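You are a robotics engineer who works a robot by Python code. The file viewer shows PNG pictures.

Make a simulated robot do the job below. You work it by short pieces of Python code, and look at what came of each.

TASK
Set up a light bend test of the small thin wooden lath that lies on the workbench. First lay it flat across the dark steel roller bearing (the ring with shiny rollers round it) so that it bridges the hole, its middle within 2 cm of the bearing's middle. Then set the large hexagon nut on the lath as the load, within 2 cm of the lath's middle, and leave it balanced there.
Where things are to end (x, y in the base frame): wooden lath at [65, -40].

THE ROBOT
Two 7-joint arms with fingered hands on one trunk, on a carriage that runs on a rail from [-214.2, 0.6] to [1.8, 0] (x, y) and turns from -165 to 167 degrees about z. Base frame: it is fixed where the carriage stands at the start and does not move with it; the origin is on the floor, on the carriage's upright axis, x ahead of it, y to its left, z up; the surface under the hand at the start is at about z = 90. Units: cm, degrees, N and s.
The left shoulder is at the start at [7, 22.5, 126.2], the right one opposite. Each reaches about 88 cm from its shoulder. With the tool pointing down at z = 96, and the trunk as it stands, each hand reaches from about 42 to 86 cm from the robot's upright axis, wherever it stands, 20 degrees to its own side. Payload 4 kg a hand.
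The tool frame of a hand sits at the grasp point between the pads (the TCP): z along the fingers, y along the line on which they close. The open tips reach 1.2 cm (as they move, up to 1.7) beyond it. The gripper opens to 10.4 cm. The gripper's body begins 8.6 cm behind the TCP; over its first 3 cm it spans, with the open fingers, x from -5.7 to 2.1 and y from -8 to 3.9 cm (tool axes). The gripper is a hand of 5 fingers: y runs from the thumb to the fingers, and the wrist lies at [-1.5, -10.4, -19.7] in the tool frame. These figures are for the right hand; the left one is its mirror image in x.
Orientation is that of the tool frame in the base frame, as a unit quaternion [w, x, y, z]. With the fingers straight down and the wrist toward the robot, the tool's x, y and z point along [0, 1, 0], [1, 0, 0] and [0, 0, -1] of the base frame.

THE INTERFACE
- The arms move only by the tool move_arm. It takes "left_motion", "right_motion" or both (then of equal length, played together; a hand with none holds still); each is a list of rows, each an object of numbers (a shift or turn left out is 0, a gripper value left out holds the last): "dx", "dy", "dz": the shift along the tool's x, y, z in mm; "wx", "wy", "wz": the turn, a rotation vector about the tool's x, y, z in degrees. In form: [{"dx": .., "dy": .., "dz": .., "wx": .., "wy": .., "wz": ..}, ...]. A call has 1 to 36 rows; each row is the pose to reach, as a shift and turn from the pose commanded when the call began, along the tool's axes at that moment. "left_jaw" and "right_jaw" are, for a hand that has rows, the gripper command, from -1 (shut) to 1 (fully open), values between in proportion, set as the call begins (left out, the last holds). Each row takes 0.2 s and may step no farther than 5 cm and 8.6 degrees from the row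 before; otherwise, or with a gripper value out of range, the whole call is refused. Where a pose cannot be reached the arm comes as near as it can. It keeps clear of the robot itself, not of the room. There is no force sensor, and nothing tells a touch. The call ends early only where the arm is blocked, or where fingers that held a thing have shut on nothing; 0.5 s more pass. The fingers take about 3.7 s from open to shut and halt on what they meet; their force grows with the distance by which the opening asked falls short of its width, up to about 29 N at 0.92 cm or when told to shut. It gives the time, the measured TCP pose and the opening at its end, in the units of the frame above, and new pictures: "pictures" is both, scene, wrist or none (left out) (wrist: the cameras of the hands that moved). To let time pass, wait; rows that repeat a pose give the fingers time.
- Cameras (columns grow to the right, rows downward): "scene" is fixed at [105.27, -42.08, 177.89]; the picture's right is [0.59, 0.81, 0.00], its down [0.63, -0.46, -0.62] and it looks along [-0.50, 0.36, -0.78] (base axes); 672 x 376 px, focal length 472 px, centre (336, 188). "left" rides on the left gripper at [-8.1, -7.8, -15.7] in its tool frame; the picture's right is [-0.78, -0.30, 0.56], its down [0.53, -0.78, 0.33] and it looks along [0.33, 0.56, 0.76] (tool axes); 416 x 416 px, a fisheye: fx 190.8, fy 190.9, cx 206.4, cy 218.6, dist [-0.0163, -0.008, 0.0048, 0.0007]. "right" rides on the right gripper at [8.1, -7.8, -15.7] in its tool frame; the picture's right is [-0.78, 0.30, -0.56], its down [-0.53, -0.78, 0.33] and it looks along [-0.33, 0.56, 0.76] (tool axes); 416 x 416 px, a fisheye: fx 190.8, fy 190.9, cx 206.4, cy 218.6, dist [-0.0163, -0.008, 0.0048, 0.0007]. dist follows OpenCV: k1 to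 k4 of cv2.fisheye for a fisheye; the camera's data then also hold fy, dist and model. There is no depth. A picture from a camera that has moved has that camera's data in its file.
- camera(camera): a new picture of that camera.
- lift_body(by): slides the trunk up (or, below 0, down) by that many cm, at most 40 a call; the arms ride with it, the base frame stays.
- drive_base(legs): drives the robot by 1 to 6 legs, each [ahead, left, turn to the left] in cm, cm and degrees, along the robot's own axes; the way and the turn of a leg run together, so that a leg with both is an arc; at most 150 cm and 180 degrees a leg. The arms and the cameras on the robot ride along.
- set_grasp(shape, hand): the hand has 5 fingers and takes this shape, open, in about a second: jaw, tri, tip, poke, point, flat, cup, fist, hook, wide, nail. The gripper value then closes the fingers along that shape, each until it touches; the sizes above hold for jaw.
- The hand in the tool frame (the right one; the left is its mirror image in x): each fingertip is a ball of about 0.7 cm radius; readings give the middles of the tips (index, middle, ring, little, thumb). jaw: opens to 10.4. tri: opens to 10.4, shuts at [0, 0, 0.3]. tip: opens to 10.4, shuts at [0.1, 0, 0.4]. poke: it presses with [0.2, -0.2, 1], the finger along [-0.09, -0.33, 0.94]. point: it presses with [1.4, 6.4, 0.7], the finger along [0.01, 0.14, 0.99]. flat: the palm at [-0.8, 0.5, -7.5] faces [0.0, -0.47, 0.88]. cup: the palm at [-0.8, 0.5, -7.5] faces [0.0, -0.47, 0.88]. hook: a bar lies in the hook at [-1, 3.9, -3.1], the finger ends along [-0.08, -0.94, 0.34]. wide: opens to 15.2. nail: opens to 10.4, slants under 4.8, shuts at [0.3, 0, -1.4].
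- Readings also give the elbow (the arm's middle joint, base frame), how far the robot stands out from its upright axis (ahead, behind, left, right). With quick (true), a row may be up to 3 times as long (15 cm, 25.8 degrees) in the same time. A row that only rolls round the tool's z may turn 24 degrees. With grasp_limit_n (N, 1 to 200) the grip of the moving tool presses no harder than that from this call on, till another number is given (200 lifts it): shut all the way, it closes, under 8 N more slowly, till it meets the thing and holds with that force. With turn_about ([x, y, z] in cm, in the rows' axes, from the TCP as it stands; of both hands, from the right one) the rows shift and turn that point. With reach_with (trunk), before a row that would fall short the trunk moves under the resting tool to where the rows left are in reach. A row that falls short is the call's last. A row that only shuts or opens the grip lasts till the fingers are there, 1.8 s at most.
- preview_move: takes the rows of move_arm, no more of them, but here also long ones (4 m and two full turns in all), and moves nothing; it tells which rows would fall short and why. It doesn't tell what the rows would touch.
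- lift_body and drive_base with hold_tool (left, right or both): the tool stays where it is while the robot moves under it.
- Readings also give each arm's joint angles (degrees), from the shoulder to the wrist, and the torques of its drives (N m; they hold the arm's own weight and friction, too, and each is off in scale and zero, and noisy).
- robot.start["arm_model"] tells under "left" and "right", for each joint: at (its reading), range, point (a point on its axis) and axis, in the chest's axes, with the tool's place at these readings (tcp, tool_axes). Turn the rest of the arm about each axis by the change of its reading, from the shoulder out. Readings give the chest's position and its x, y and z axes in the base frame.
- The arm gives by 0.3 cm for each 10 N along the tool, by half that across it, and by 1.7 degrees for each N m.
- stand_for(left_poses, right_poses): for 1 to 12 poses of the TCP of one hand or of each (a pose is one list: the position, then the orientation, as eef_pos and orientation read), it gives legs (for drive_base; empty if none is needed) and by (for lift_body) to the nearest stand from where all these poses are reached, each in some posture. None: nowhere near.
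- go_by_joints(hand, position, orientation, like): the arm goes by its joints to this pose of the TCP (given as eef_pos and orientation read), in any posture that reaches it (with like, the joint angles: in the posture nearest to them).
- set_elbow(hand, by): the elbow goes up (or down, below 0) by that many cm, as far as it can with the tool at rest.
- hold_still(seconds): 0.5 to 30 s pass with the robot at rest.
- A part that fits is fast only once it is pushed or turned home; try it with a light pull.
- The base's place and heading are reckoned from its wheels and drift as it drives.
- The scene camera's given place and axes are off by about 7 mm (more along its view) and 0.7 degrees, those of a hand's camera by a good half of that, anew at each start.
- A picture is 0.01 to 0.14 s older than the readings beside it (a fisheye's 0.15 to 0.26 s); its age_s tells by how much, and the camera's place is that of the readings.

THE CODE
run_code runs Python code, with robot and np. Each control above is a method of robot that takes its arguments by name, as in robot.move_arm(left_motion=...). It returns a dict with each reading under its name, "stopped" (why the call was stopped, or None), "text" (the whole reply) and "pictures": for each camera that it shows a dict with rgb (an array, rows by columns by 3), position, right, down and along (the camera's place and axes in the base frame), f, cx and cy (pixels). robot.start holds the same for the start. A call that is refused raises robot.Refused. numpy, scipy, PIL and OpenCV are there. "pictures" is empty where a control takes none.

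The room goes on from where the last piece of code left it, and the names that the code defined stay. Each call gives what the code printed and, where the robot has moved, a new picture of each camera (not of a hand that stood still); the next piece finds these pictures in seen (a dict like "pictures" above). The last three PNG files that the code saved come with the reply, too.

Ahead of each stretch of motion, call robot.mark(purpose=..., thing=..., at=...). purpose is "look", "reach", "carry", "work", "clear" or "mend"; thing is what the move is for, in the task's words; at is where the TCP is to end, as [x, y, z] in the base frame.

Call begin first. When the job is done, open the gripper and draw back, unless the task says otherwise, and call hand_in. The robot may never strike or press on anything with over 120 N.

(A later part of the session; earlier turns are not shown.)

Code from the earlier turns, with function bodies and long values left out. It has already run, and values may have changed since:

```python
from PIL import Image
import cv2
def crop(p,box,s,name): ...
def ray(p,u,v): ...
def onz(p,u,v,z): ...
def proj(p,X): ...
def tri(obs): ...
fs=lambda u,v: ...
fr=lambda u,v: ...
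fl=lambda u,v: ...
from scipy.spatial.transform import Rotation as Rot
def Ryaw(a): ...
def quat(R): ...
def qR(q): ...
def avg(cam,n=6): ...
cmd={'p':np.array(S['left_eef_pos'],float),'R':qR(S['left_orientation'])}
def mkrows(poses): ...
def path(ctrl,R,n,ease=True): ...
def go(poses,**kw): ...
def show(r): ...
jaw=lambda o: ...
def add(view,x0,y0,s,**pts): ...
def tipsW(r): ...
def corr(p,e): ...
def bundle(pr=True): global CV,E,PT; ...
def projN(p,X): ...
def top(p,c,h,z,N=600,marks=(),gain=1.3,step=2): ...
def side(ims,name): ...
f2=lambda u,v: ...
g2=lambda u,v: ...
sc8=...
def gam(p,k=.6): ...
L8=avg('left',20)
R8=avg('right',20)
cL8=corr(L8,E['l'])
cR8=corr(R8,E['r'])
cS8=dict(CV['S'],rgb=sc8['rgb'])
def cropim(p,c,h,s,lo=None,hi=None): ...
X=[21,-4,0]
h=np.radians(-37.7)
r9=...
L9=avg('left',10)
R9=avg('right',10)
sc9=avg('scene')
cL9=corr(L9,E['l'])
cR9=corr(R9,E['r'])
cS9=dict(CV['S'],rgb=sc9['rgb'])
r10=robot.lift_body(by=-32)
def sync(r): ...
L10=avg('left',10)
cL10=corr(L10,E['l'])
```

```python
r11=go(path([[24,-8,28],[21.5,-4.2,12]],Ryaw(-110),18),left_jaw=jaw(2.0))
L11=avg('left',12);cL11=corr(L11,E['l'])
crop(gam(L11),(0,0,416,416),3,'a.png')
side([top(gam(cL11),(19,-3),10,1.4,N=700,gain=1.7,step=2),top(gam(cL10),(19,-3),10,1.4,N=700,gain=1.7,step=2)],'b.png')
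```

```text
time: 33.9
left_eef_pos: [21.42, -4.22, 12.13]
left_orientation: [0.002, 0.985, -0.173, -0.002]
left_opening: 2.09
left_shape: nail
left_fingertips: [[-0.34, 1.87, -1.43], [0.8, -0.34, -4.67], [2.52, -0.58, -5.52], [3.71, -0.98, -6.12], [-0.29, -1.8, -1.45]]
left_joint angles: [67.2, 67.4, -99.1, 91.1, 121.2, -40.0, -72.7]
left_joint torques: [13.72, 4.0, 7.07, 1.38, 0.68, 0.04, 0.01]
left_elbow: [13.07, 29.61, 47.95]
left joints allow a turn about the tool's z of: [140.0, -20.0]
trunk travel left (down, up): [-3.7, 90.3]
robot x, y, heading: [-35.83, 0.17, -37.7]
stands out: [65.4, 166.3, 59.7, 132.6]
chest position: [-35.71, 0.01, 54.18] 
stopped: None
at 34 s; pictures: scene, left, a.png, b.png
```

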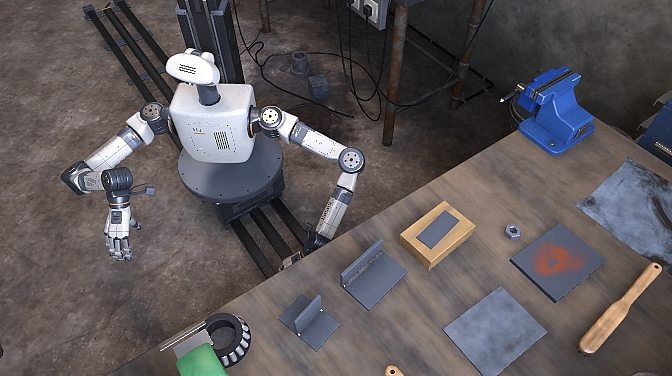

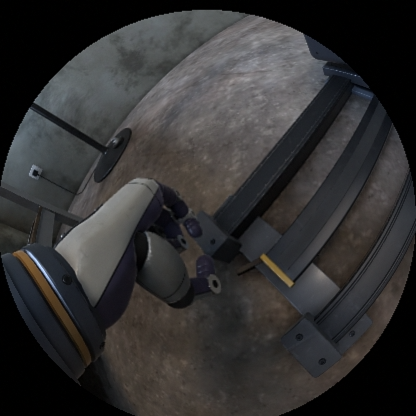

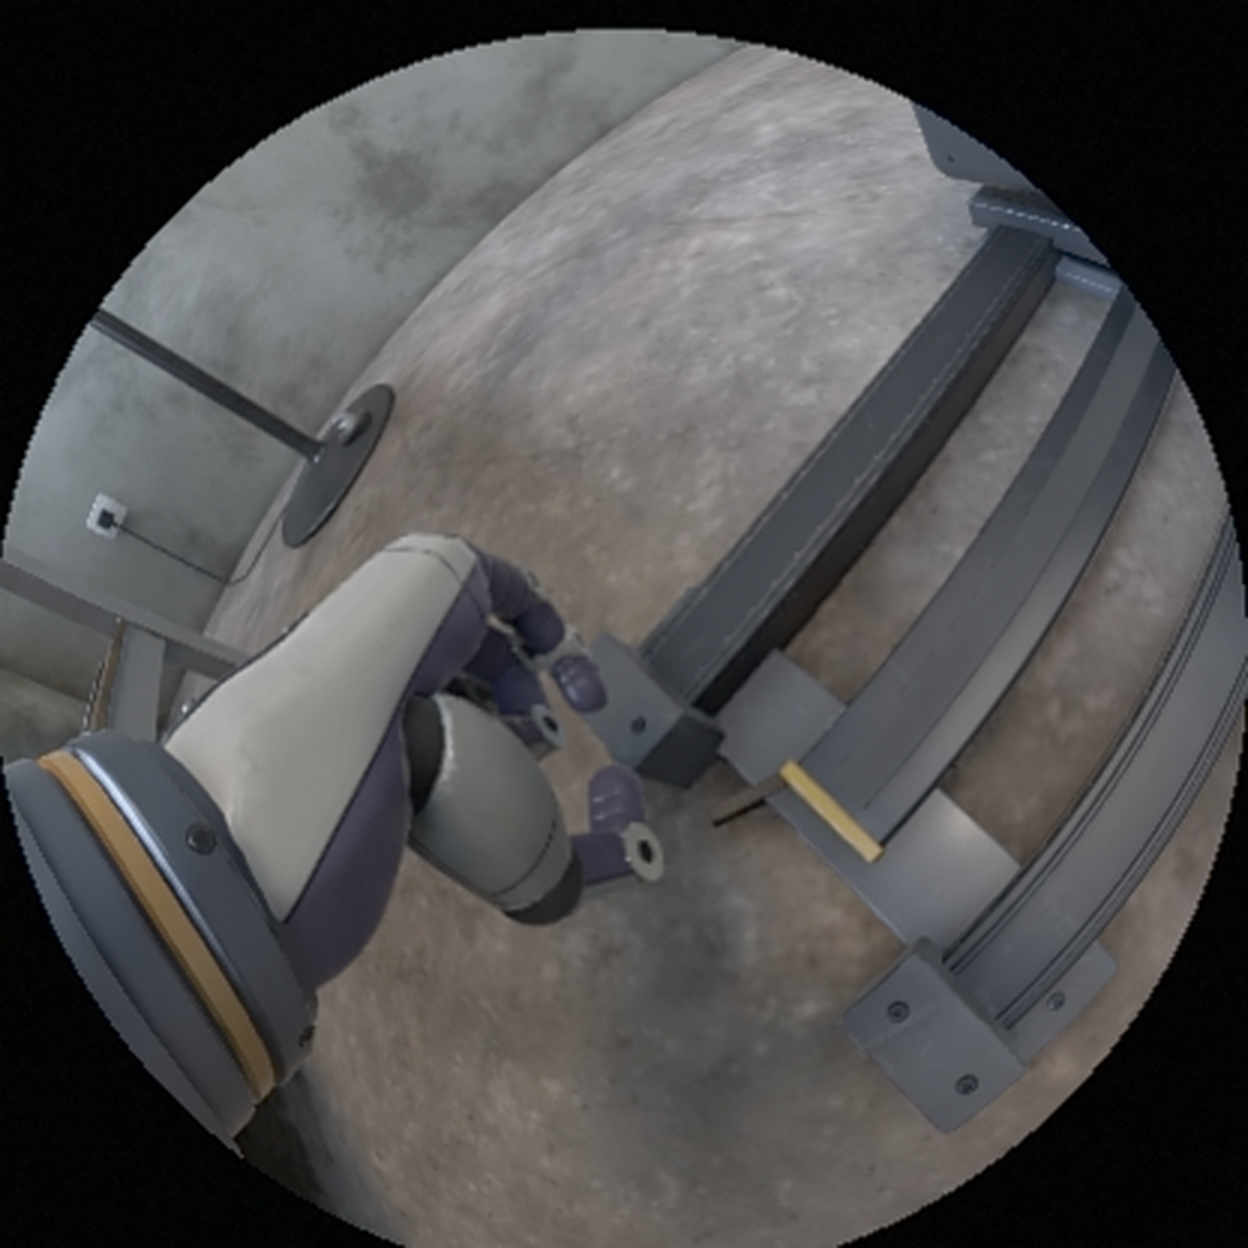

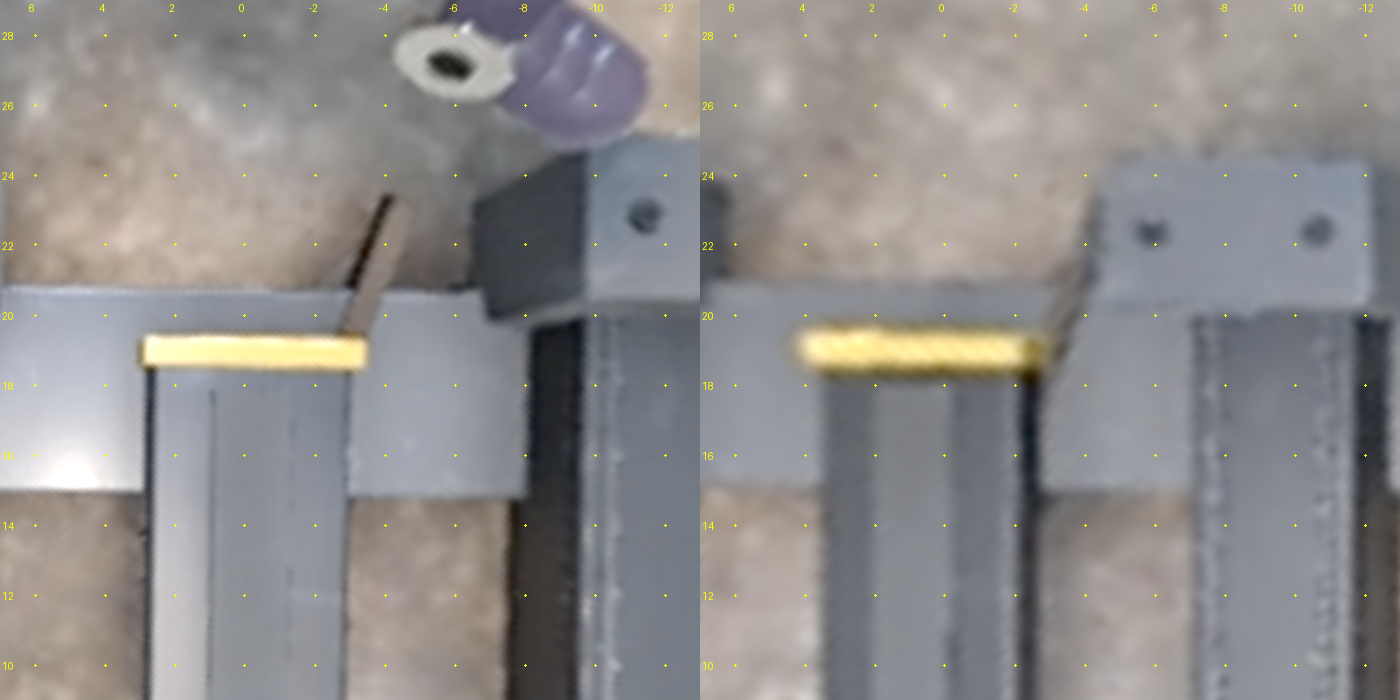

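```python
def Rgrip(yaw,phi,roll):
    return Ryaw(yaw)@Rot.from_euler('x',-roll,degrees=True).as_matrix()@Rot.from_euler('y',-phi,degrees=True).as_matrix()
Rg=Rgrip(-109.5,-10,7);print(Rg, Rg@np.array([1.5,-10.4,-19.7]))
ps=path([[22,-3.6,8.6]],Rg,14)
print(robot.preview_move(left_motion=mkrows(ps+[(np.array([22,-3.9,z]),Rg) for z in (6,4,2,1)]+[(np.array([22+.943*s,-3.9-.333*s,1.3]),Rg) for s in (3,6,9,11)]))['text'])
r=robot.set_grasp(shape='tip',hand='left');print(r['left_fingertips'])
r12=go(ps,left_jaw=jaw(1.6),grasp_limit_n=9)
L12=avg('left',12);cL12=corr(L12,E['l'])
crop(gam(L12),(130,160,330,340),6,'a.png')
side([top(gam(p),(21,-4),5,1.4,N=600,gain=1.9,step=1) for p in (cL12,cL11,cL9)],'b.png')
```

```text
[[ 0.94 -0.33  0.12]
 [-0.31 -0.94 -0.17]
 [ 0.17  0.12 -0.98]] [ 2.41 12.64 18.25]
every row is in reach
left fingertips at the last pose, as now bent (base frame): [[31.3, -8.9, 2.9], [32.7, -6.6, 6.0], [34.3, -6.7, 7.1], [35.4, -6.7, 7.9], [32.6, -5.5, 2.6]]
[[-0.07, 5.79, 0.27], [0.8, -0.34, -4.67], [2.52, -0.58, -5.52], [3.71, -0.98, -6.12], [-0.16, -5.8, 0.26]]
time: 38.1
left_eef_pos: [22.0, -3.53, 8.7]
left_orientation: [0.074, 0.981, -0.163, 0.078]
left_opening: 1.55
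left_shape: tip
left_fingertips: [[-0.06, 1.48, 0.4], [0.94, -0.35, -4.67], [2.52, -0.58, -5.52], [3.64, -0.78, -6.23], [-0.04, -1.56, 0.26]]
left_joint angles: [52.7, 69.7, -90.9, 90.7, 133.1, -27.5, -95.4]
left_joint torques: [12.44, 7.54, 6.97, 1.96, 0.66, 0.12, -0.01]
left_elbow: [11.49, 31.43, 45.8]
left joints allow a turn about the tool's z of: [170.0, -70.0]
trunk travel left (down, up): [-3.7, 90.3]
robot x, y, heading: [-35.83, 0.17, -37.7]
stands out: [65.4, 166.3, 59.9, 132.6]
chest position: [-35.71, 0.01, 54.18] 
stopped: None
at 38 s; pictures: scene, left, a.png, b.png
```

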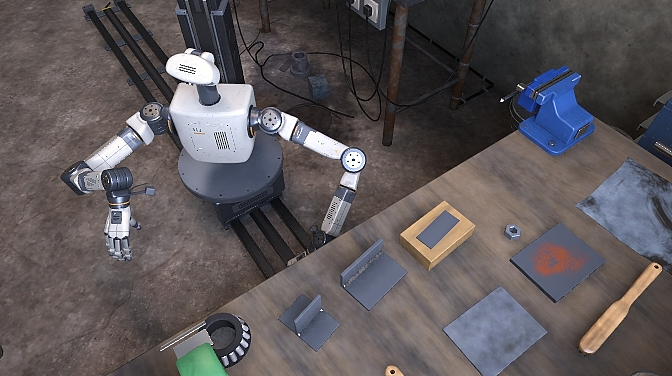

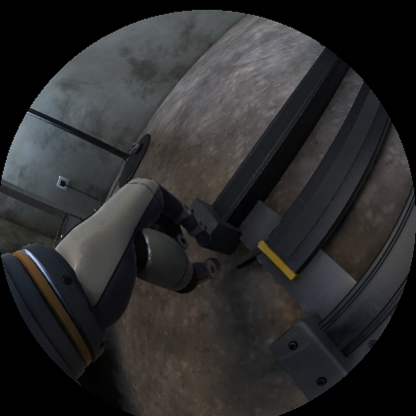

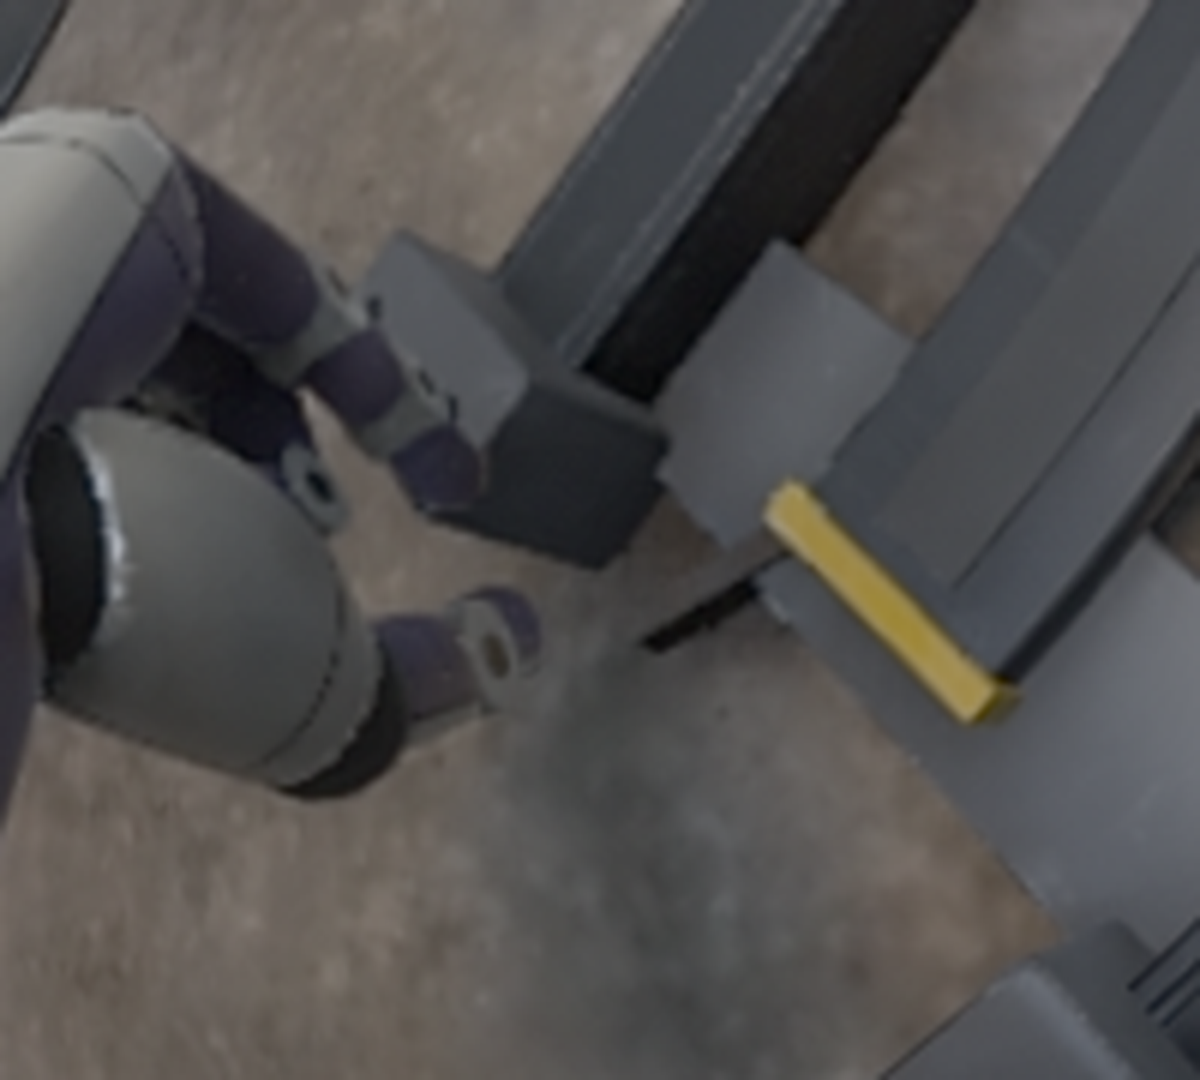

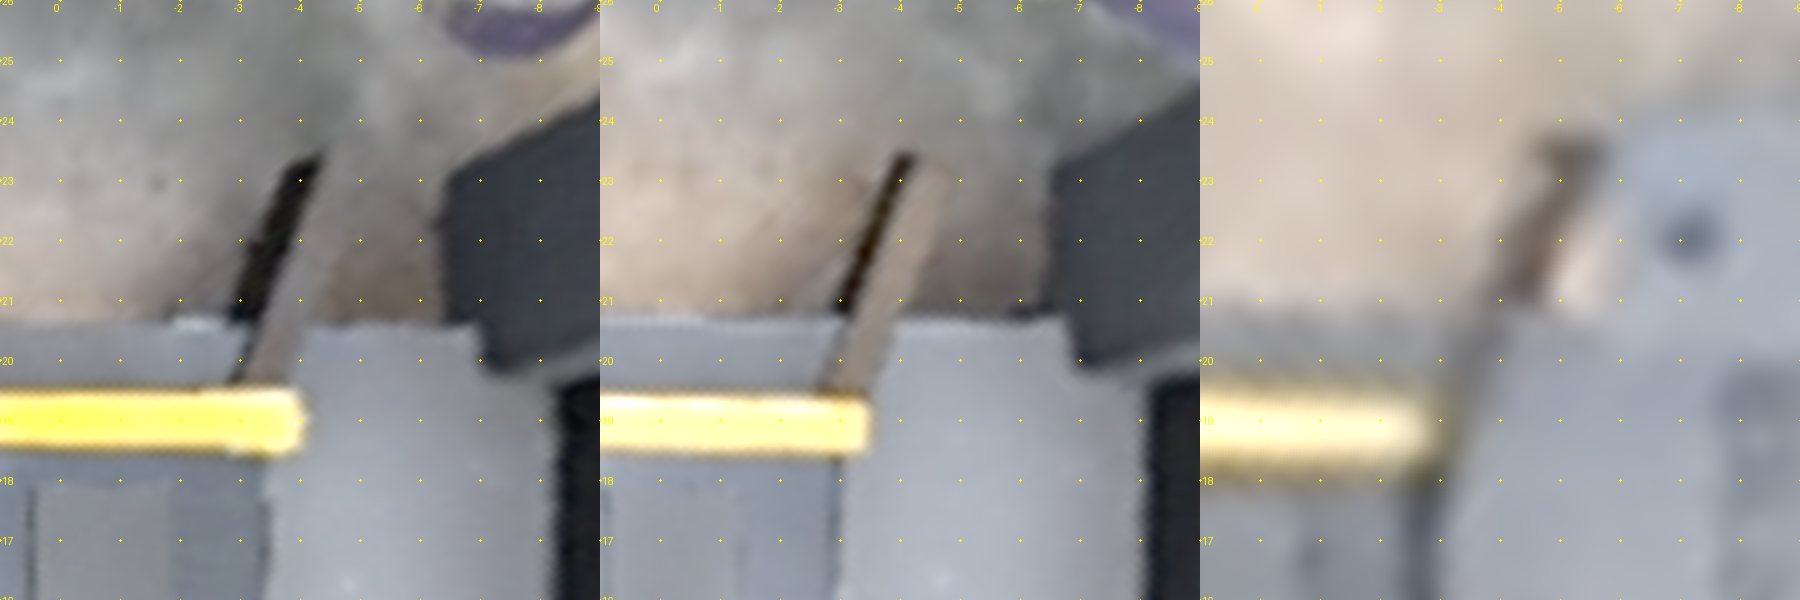

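```python
def toolcam(c,r):
    R=qR(r['left_orientation']);p=np.array(r['left_eef_pos']);q=dict(c)
    q['position']=R.T@(c['position']-p)
    for k in('right','down','along'):q[k]=R.T@np.array(c[k])
    return q
T12=toolcam(cL12,r12)
def onx(p,u,v,x):
    o,d=ray(p,u,v);return o+d*(x-o[0])/d[0]
F={}
for n,(u,v),x in [('tip',(443,472),-.06),('dip',(398,425),-.2),('mid',(357,380),-.3),('pip',(315,335),-.35),('prox',(255,275),-.5),('ttip',(497,628),-.04),('tip_j',(497,657),-.9),('tprox',(425,675),-.1)]:
    F[n]=onx(T12,130+u/6-.5,160+v/6-.5,x);print(n,F[n])
q=lambda u,v:(cL12,130+u/6-.5,160+v/6-.5)
print('stop bottom',onz(*q(600,570),0))
for z in (5,5.5,6,6.5): print(z,onz(*q(530,378),z),onz(*q(437,520),z),onz(cL10,*proj(cL10,[20.2,-3.75,.5]),z),onz(cL10,*proj(cL10,[24.6,-4,.5]),z))
def boxd(X,lo,hi):
    d=np.maximum(np.array(lo)-X,X-np.array(hi));return np.linalg.norm(np.maximum(d,0))+min(d.max(),0)
for phi in (-10,-20,-30):
  for roll in (7,12):
    R=Rgrip(-109.5,phi,roll);p=np.array([22.2,-4.0,1.25])
    print(phi,roll,[round(min(boxd(p+R@F[n],(19.9,-14,0),(23.6,-6.7,5.8)),boxd(p+R@F[n],(0,-13,0),(20,-7.9,4.5)))-.8,2) for n in('tip','dip','mid','pip','prox')], 'cam',p+R@[-8.1,-7.8,-15.7])
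```

```text
tip [-0.06  1.73  0.59]
dip [-0.2   2.21 -0.7 ]
mid [-0.3   2.7  -1.74]
pip [-0.35  3.2  -2.69]
prox [-0.5   3.65 -4.15]
ttip [-0.04 -1.35  0.58]
tip_j [-0.9  -2.56 -1.43]
tprox [-0.1  -2.56 -2.14]
stop bottom [23.62 -7.57  0.  ]
5 [20.13 -8.33  5.  ] [23.88 -8.09  5.  ] [19.99 -6.24  5.  ] [23.97 -6.47  5.  ]
5.5 [19.98 -7.8   5.5 ] [23.61 -7.57  5.5 ] [19.97 -6.52  5.5 ] [23.89 -6.74  5.5 ]
6 [19.82 -7.28  6.  ] [23.34 -7.05  6.  ] [19.95 -6.79  6.  ] [23.82 -7.01  6.  ]
6.5 [19.67 -6.75  6.5 ] [23.07 -6.53  6.5 ] [19.93 -7.07  6.5 ] [23.75 -7.29  6.5 ]
-10 7 [np.float64(0.2), np.float64(0.01), np.float64(-0.23), np.float64(-0.52), np.float64(-0.65)] cam [15.27  8.49 14.25]
-10 12 [np.float64(0.18), np.float64(0.09), np.float64(-0.06), np.float64(-0.27), np.float64(-0.26)] cam [15.63  9.52 13.38]
-20 7 [np.float64(0.17), np.float64(0.04), np.float64(-0.15), np.float64(-0.4), np.float64(-0.16)] cam [13.04  9.01 12.19]
-20 12 [np.float64(0.15), np.float64(0.12), np.float64(0.01), np.float64(-0.16), np.float64(0.01)] cam [13.34  9.87 11.35]
-30 7 [np.float64(0.14), np.float64(0.06), np.float64(-0.09), np.float64(-0.25), np.float64(0.44)] cam [11.16  9.36  9.77]
-30 12 [np.float64(0.12), np.float64(0.13), np.float64(0.06), np.float64(-0.06), np.float64(0.52)] cam [11.4  10.02  8.97]
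at 38 s; pictures: none, as the robot has not moved
```

```python
crop(gam(L8,.7),(195,20,375,260),5,'a.png');crop(gam(R8,.7),(20,60,170,190),8,'b.png');crop(gam(sc8,.8),(150,280,350,376),8,'c.png')
```

```text
at 38 s; pictures: a.png, b.png, c.png
```

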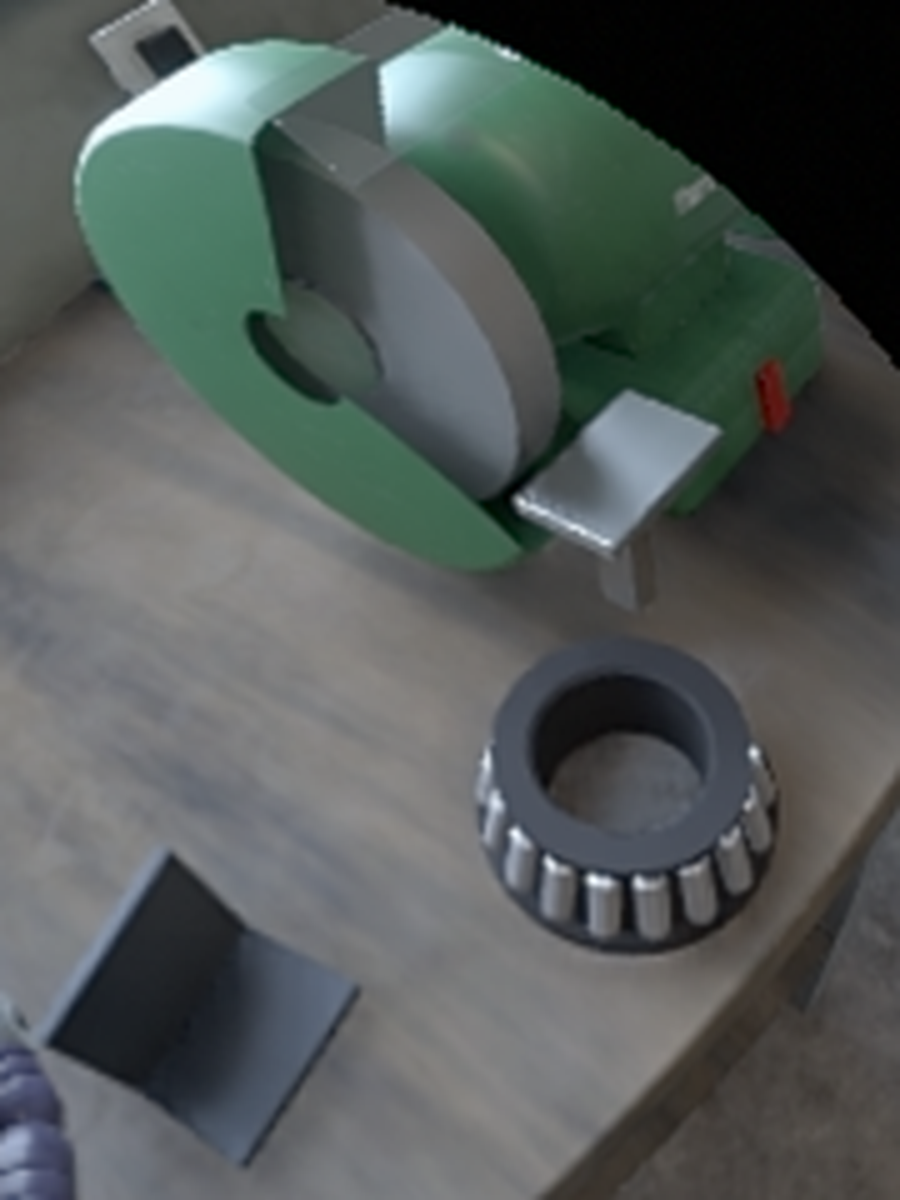

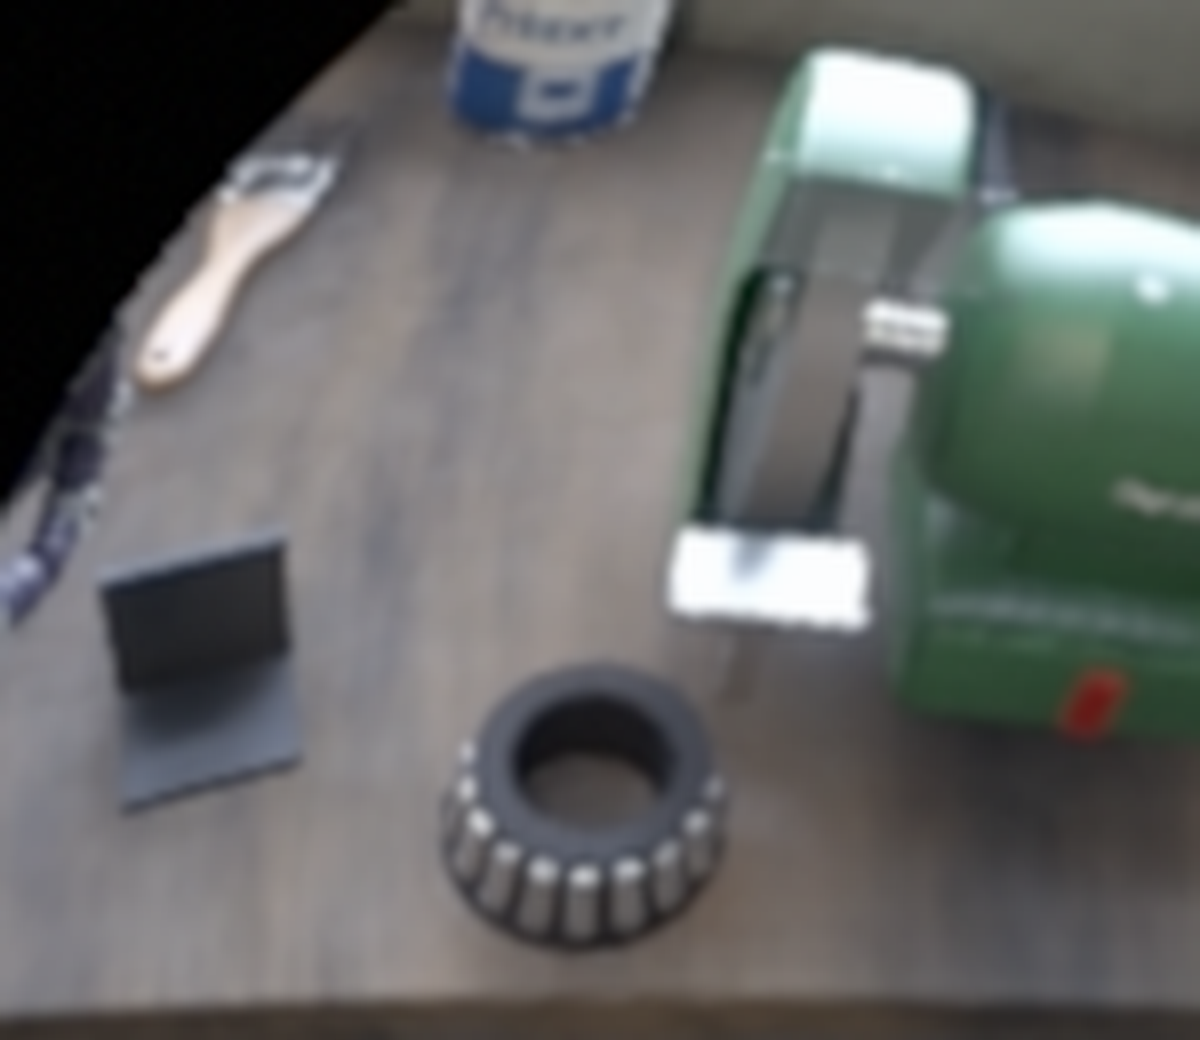

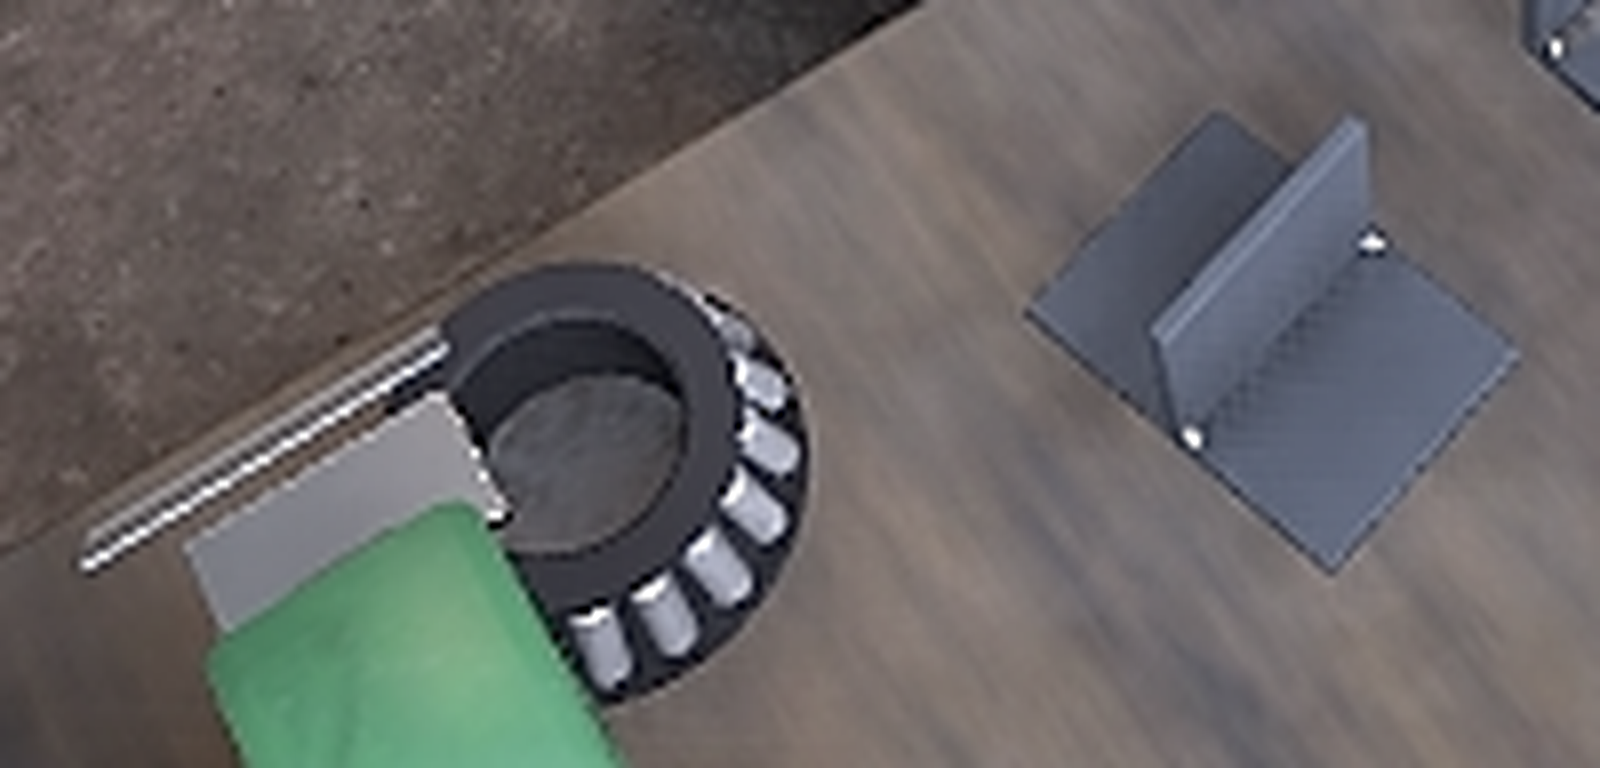

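```python
a8=lambda u,v:(cL8,195+u/5-.5,20+v/5-.5);b8=lambda u,v:(cR8,20+u/8-.5,60+v/8-.5);c8=lambda u,v:(cS8,150+u/8-.5,280+v/8-.5)
for n,o in dict(T1=[a8(244,1163),b8(124,803),c8(1217,108)],T2=[a8(360,986),b8(303,757),c8(1027,312)],T3=[a8(168,850),b8(286,541),c8(1150,328)],T4=[a8(48,1047),b8(104,585),c8(1352,114)],
  ctr=[a8(622,752),b8(596,760),c8(565,432)],rest1=[a8(612,552),b8(668,610),c8(443,392)],rest2=[a8(720,430),b8(866,628),c8(183,547)],rest3=[a8(515,498),b8(680,528),c8(508,515)],
  sh1=[a8(277,122),c8(447,346)],sh2=[a8(357,192),c8(440,328)],sh3=[a8(378,65),c8(447,346)],red=[a8(772,397),b8(1093,705)]).items():print(n,tri(o))
B=tri([a8(622,752),b8(596,760),c8(565,432)])[0]
side([top(gam(p),B,7,B[2],N=600,gain=1.3,step=1,marks=[B]) for p in (cL8,cR8,cS8)],'a.png')
for z in (102,105,108,111,114,117):
    X=onz(*c8(447,346),z);X2=onz(*c8(82,570),z);print(X,(proj(cL8,X)+.5-[195,20])*5,(proj(cL8,X2)+.5-[195,20])*5,(proj(cR8,X)+.5-[20,60])*8,(proj(cR8,X2)+.5-[20,60])*8)
crop(gam(R8,.7),(95,55,255,165),8,'b.png');crop(gam(L8,.7),(225,15,305,85),12,'c.png')
```

```text
T1 (array([ 65.73, -23.35,  90.94]), [0.09692696335227671, 0.034452385816210664, 0.12454489537589683])
T2 (array([ 67.47, -29.89,  90.76]), [0.043551944371355546, 0.018527658818865374, 0.04306754391921199])
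T3 (array([ 71.95, -28.61,  96.68]), [0.10591621298378477, 0.10710306591087738, 0.04757162627183317])
T4 (array([ 70.24, -22.1 ,  96.56]), [0.026861798643545737, 0.20037013685527577, 0.19808546580874092])
ctr (array([ 65.04, -40.47,  93.71]), [0.056195290491786114, 0.11307727910015468, 0.06295964789415401])
rest1 (array([ 65.76, -42.12, 100.21]), [0.010045847349865189, 0.10418451437960044, 0.09867940732492632])
rest2 (array([ 65.7 , -48.15, 100.23]), [0.10584468283725303, 0.11030584042181063, 0.057051187007888596])
rest3 (array([ 69.06, -42.21, 100.38]), [0.030586695869038207, 0.0748324740646511, 0.05714689867623743])
sh1 (array([ 70.83, -41.68, 111.96]), [0.03659413449946269, 0.03659413449945853])
sh2 (array([ 69.51, -41.64, 110.14]), [0.028522570671221763, 0.028522570671213526])
sh3 (array([ 69.94, -42.63, 112.11]), [1.3213845997827884, 1.3213845997827909])
red (array([ 69.75, -59.18,  92.96]), [0.027249108976645675, 0.027249108976647902])
[ 65.78 -41.69 102.  ] [591.74 510.82] [740.22 352.33] [667.51 566.81] [932.39 590.07]
[ 67.31 -41.68 105.  ] [512.58 393.8 ] [670.32 250.66] [690.17 455.  ] [951.38 484.09]
[ 68.84 -41.67 108.  ] [418.07 274.27] [587.13 147.48] [717.38 339.93] [973.54 374.72]
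[ 70.37 -41.66 111.  ] [310.5 158.7] [491.45  46.76] [749.29 222.89] [998.96 263.11]
[ 71.9  -41.65 114.  ] [194.5   53.33] [385.54 -47.44] [785.87 105.31] [1027.62  150.53]
[ 73.43 -41.64 117.  ] [ 75.86 -37.71] [ 272.84 -131.84] [826.89 -11.32] [1059.35   38.32]
at 38 s; pictures: a.png, b.png, c.png
```

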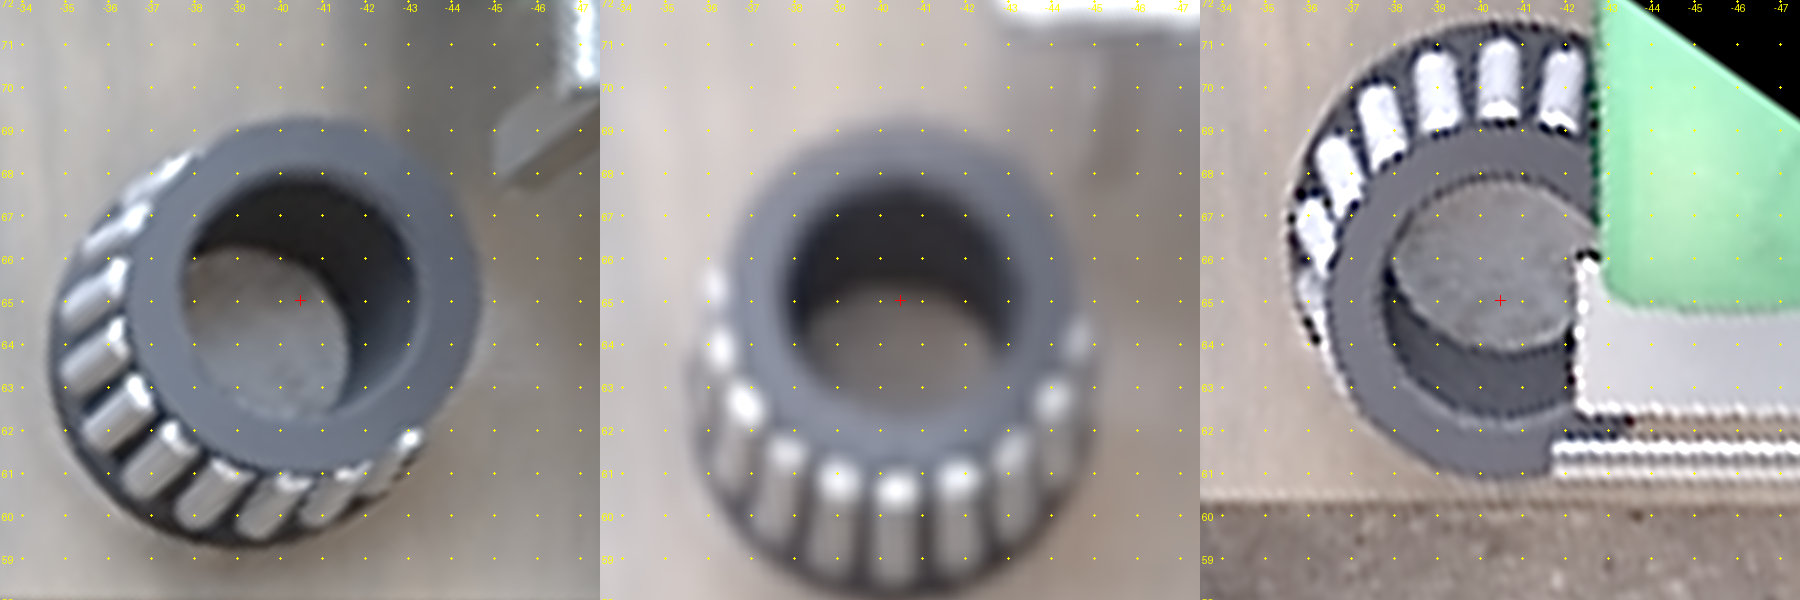

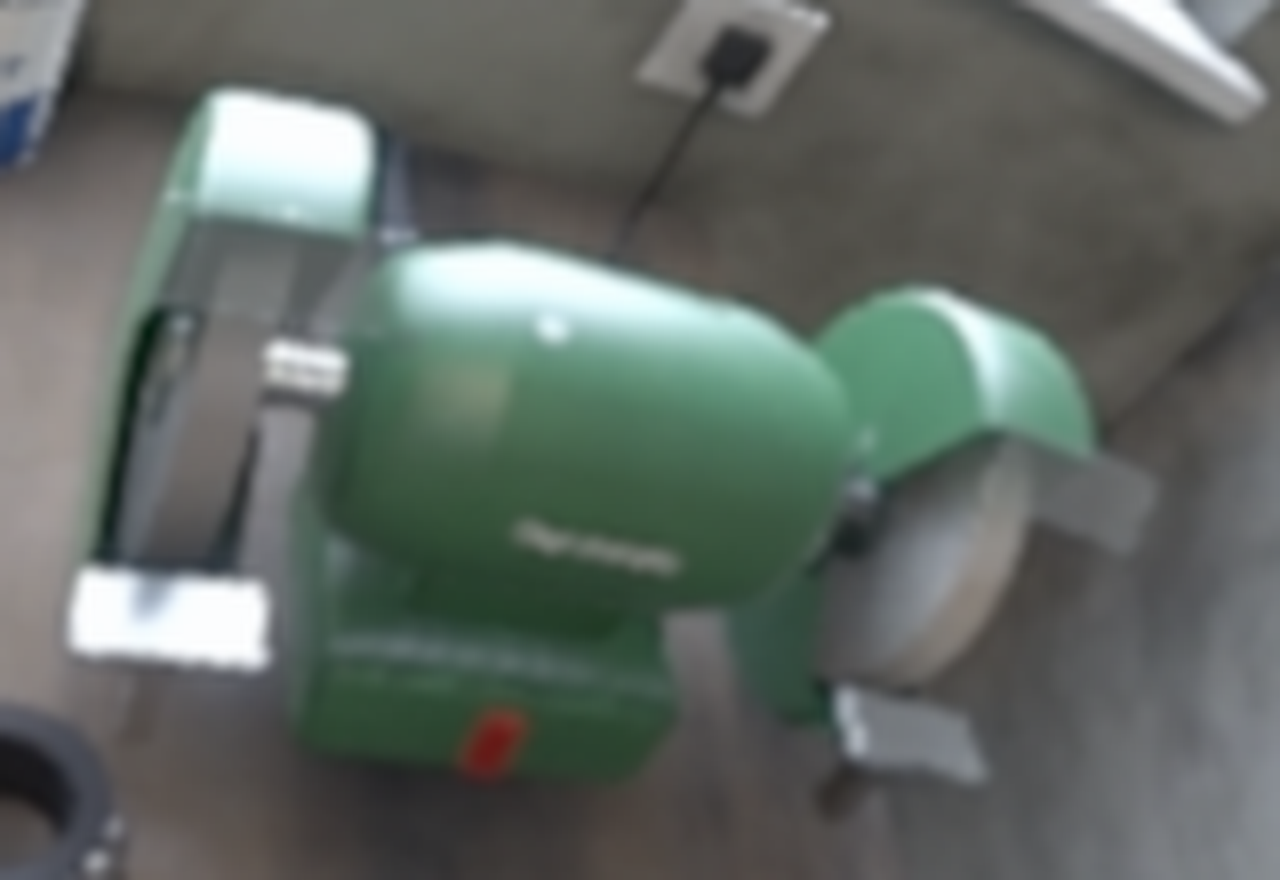

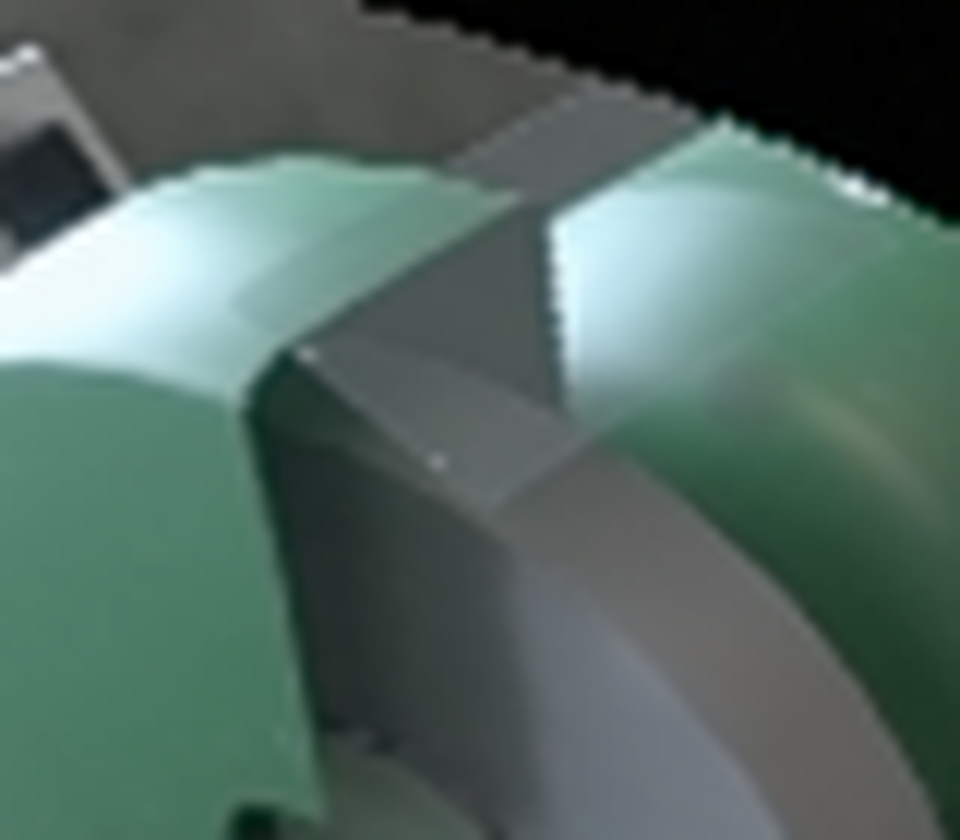

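```python
Rg=Rgrip(-109.5,-15,9)
robot.mark(purpose='mend',thing='wooden lath',at=[22.5,-4.2,1.2])
r13=go(path([[22.4,-3.8,6],[22.5,-4.12,3.0]],Rg,8))
L13=avg('left',16);cL13=corr(L13,E['l']);t=tipsW(r13);print(t[0],t[4],cmd['p'])
crop(gam(L13,.5),(160,180,290,310),9,'a.png')
side([top(gam(p),(21,-4),5,1.4,N=600,gain=2.1,step=1,marks=[t[0],t[4]]) for p in (cL13,cL12,cL11)],'b.png')
```

```text
time: 40.1
left_eef_pos: [22.32, -4.07, 3.12]
left_orientation: [0.097, 0.976, -0.159, 0.115]
left_opening: 1.55
left_shape: tip
left_fingertips: [[-0.06, 1.48, 0.4], [0.94, -0.35, -4.67], [2.52, -0.58, -5.52], [3.64, -0.78, -6.23], [-0.04, -1.56, 0.26]]
left_joint angles: [39.8, 64.0, -82.3, 82.6, 144.2, -23.9, -114.7]
left_joint torques: [12.21, 8.99, 6.57, 2.65, 0.64, -0.08, -0.02]
left_elbow: [10.44, 30.42, 41.58]
left joints allow a turn about the tool's z of: [200.0, -360.0]
trunk travel left (down, up): [-3.7, 90.3]
robot x, y, heading: [-35.83, 0.17, -37.7]
stands out: [65.4, 166.3, 58.6, 132.6]
chest position: [-35.8, 0.04, 54.27] 
stopped: None
[21.85 -5.52  2.95] [22.85 -2.67  2.62] [22.5  -4.12  3.  ]
at 40 s; pictures: scene, left, a.png, b.png
```

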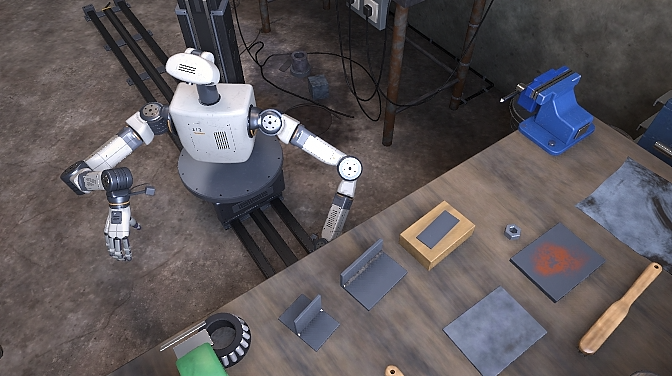

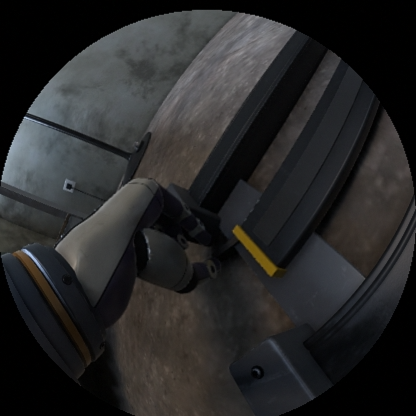

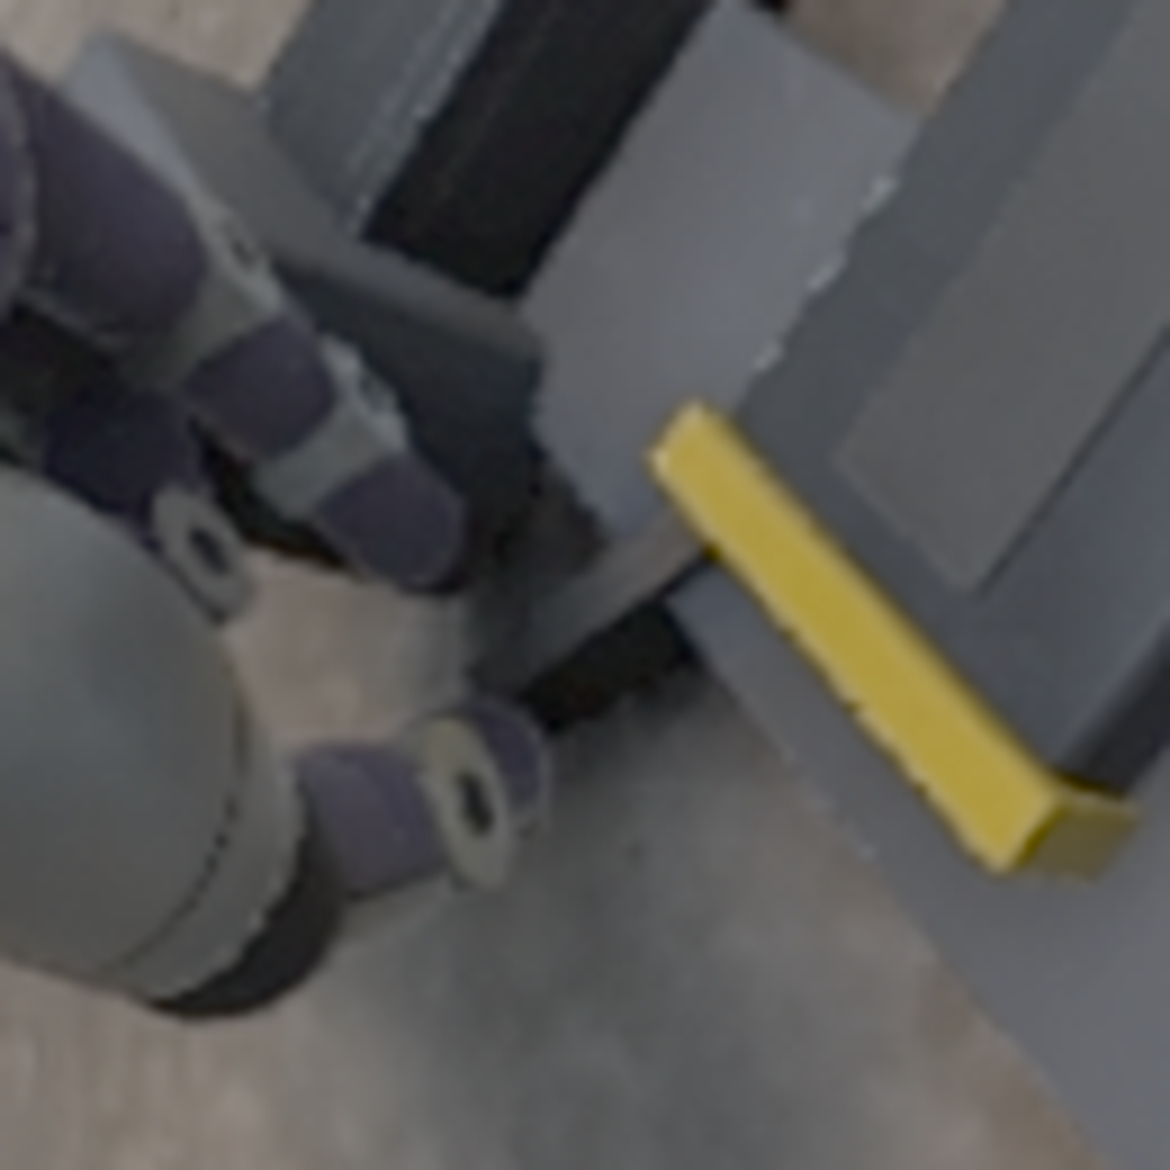

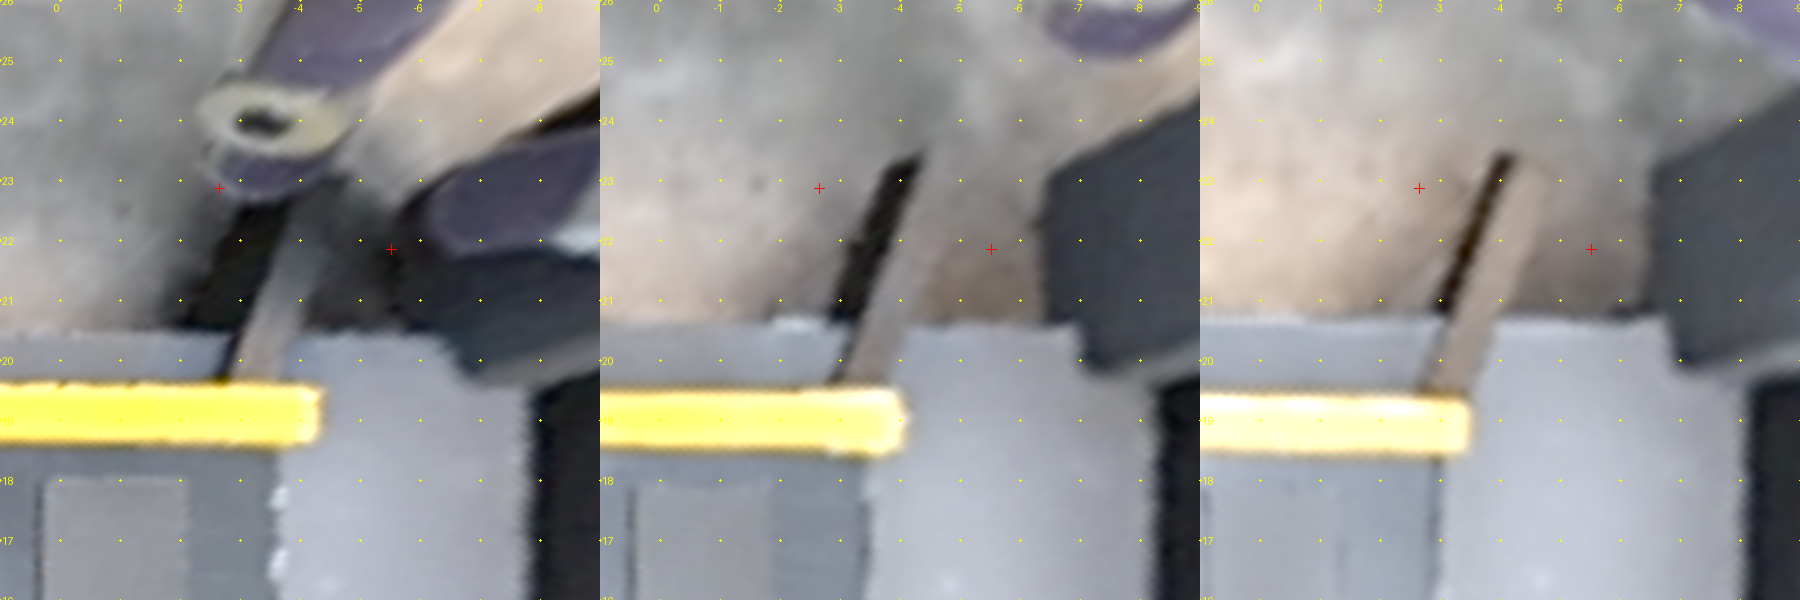

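```python
r14=go(path([[22.6,-4.2,1.08]],Rg,5))
L14=avg('left',16);cL14=corr(L14,E['l']);t=tipsW(r14);print(t[0],t[4],cmd['p'])
crop(gam(L14,.45),(160,180,290,310),9,'a.png')
side([top(gam(p),(21,-4),5,1.3,N=600,gain=2.4,step=1,marks=[t[0],t[4]]) for p in (cL14,cL13,cL11)],'b.png')
```

```text
time: 41.6
left_eef_pos: [22.43, -4.0, 1.5]
left_orientation: [0.097, 0.976, -0.159, 0.115]
left_opening: 1.61
left_shape: tip
left_fingertips: [[-0.06, 1.48, 0.4], [0.94, -0.35, -4.67], [2.52, -0.58, -5.52], [3.64, -0.78, -6.23], [0.0, -1.48, 0.18]]
left_joint angles: [35.6, 61.7, -77.5, 79.4, 141.8, -25.2, -114.8]
left_joint torques: [10.77, 7.72, 4.31, 1.35, 0.15, 0.35, -0.07]
left_elbow: [10.07, 29.76, 40.01]
left joints allow a turn about the tool's z of: [210.0, -360.0]
trunk travel left (down, up): [-3.7, 90.3]
robot x, y, heading: [-35.84, 0.17, -37.7]
stands out: [65.4, 166.3, 58.1, 132.6]
chest position: [-35.84, 0.04, 54.19] 
stopped: None
[21.96 -5.45  1.33] [22.96 -2.66  1.1 ] [22.6  -4.2   1.08]
at 42 s; pictures: scene, left, a.png, b.png
```

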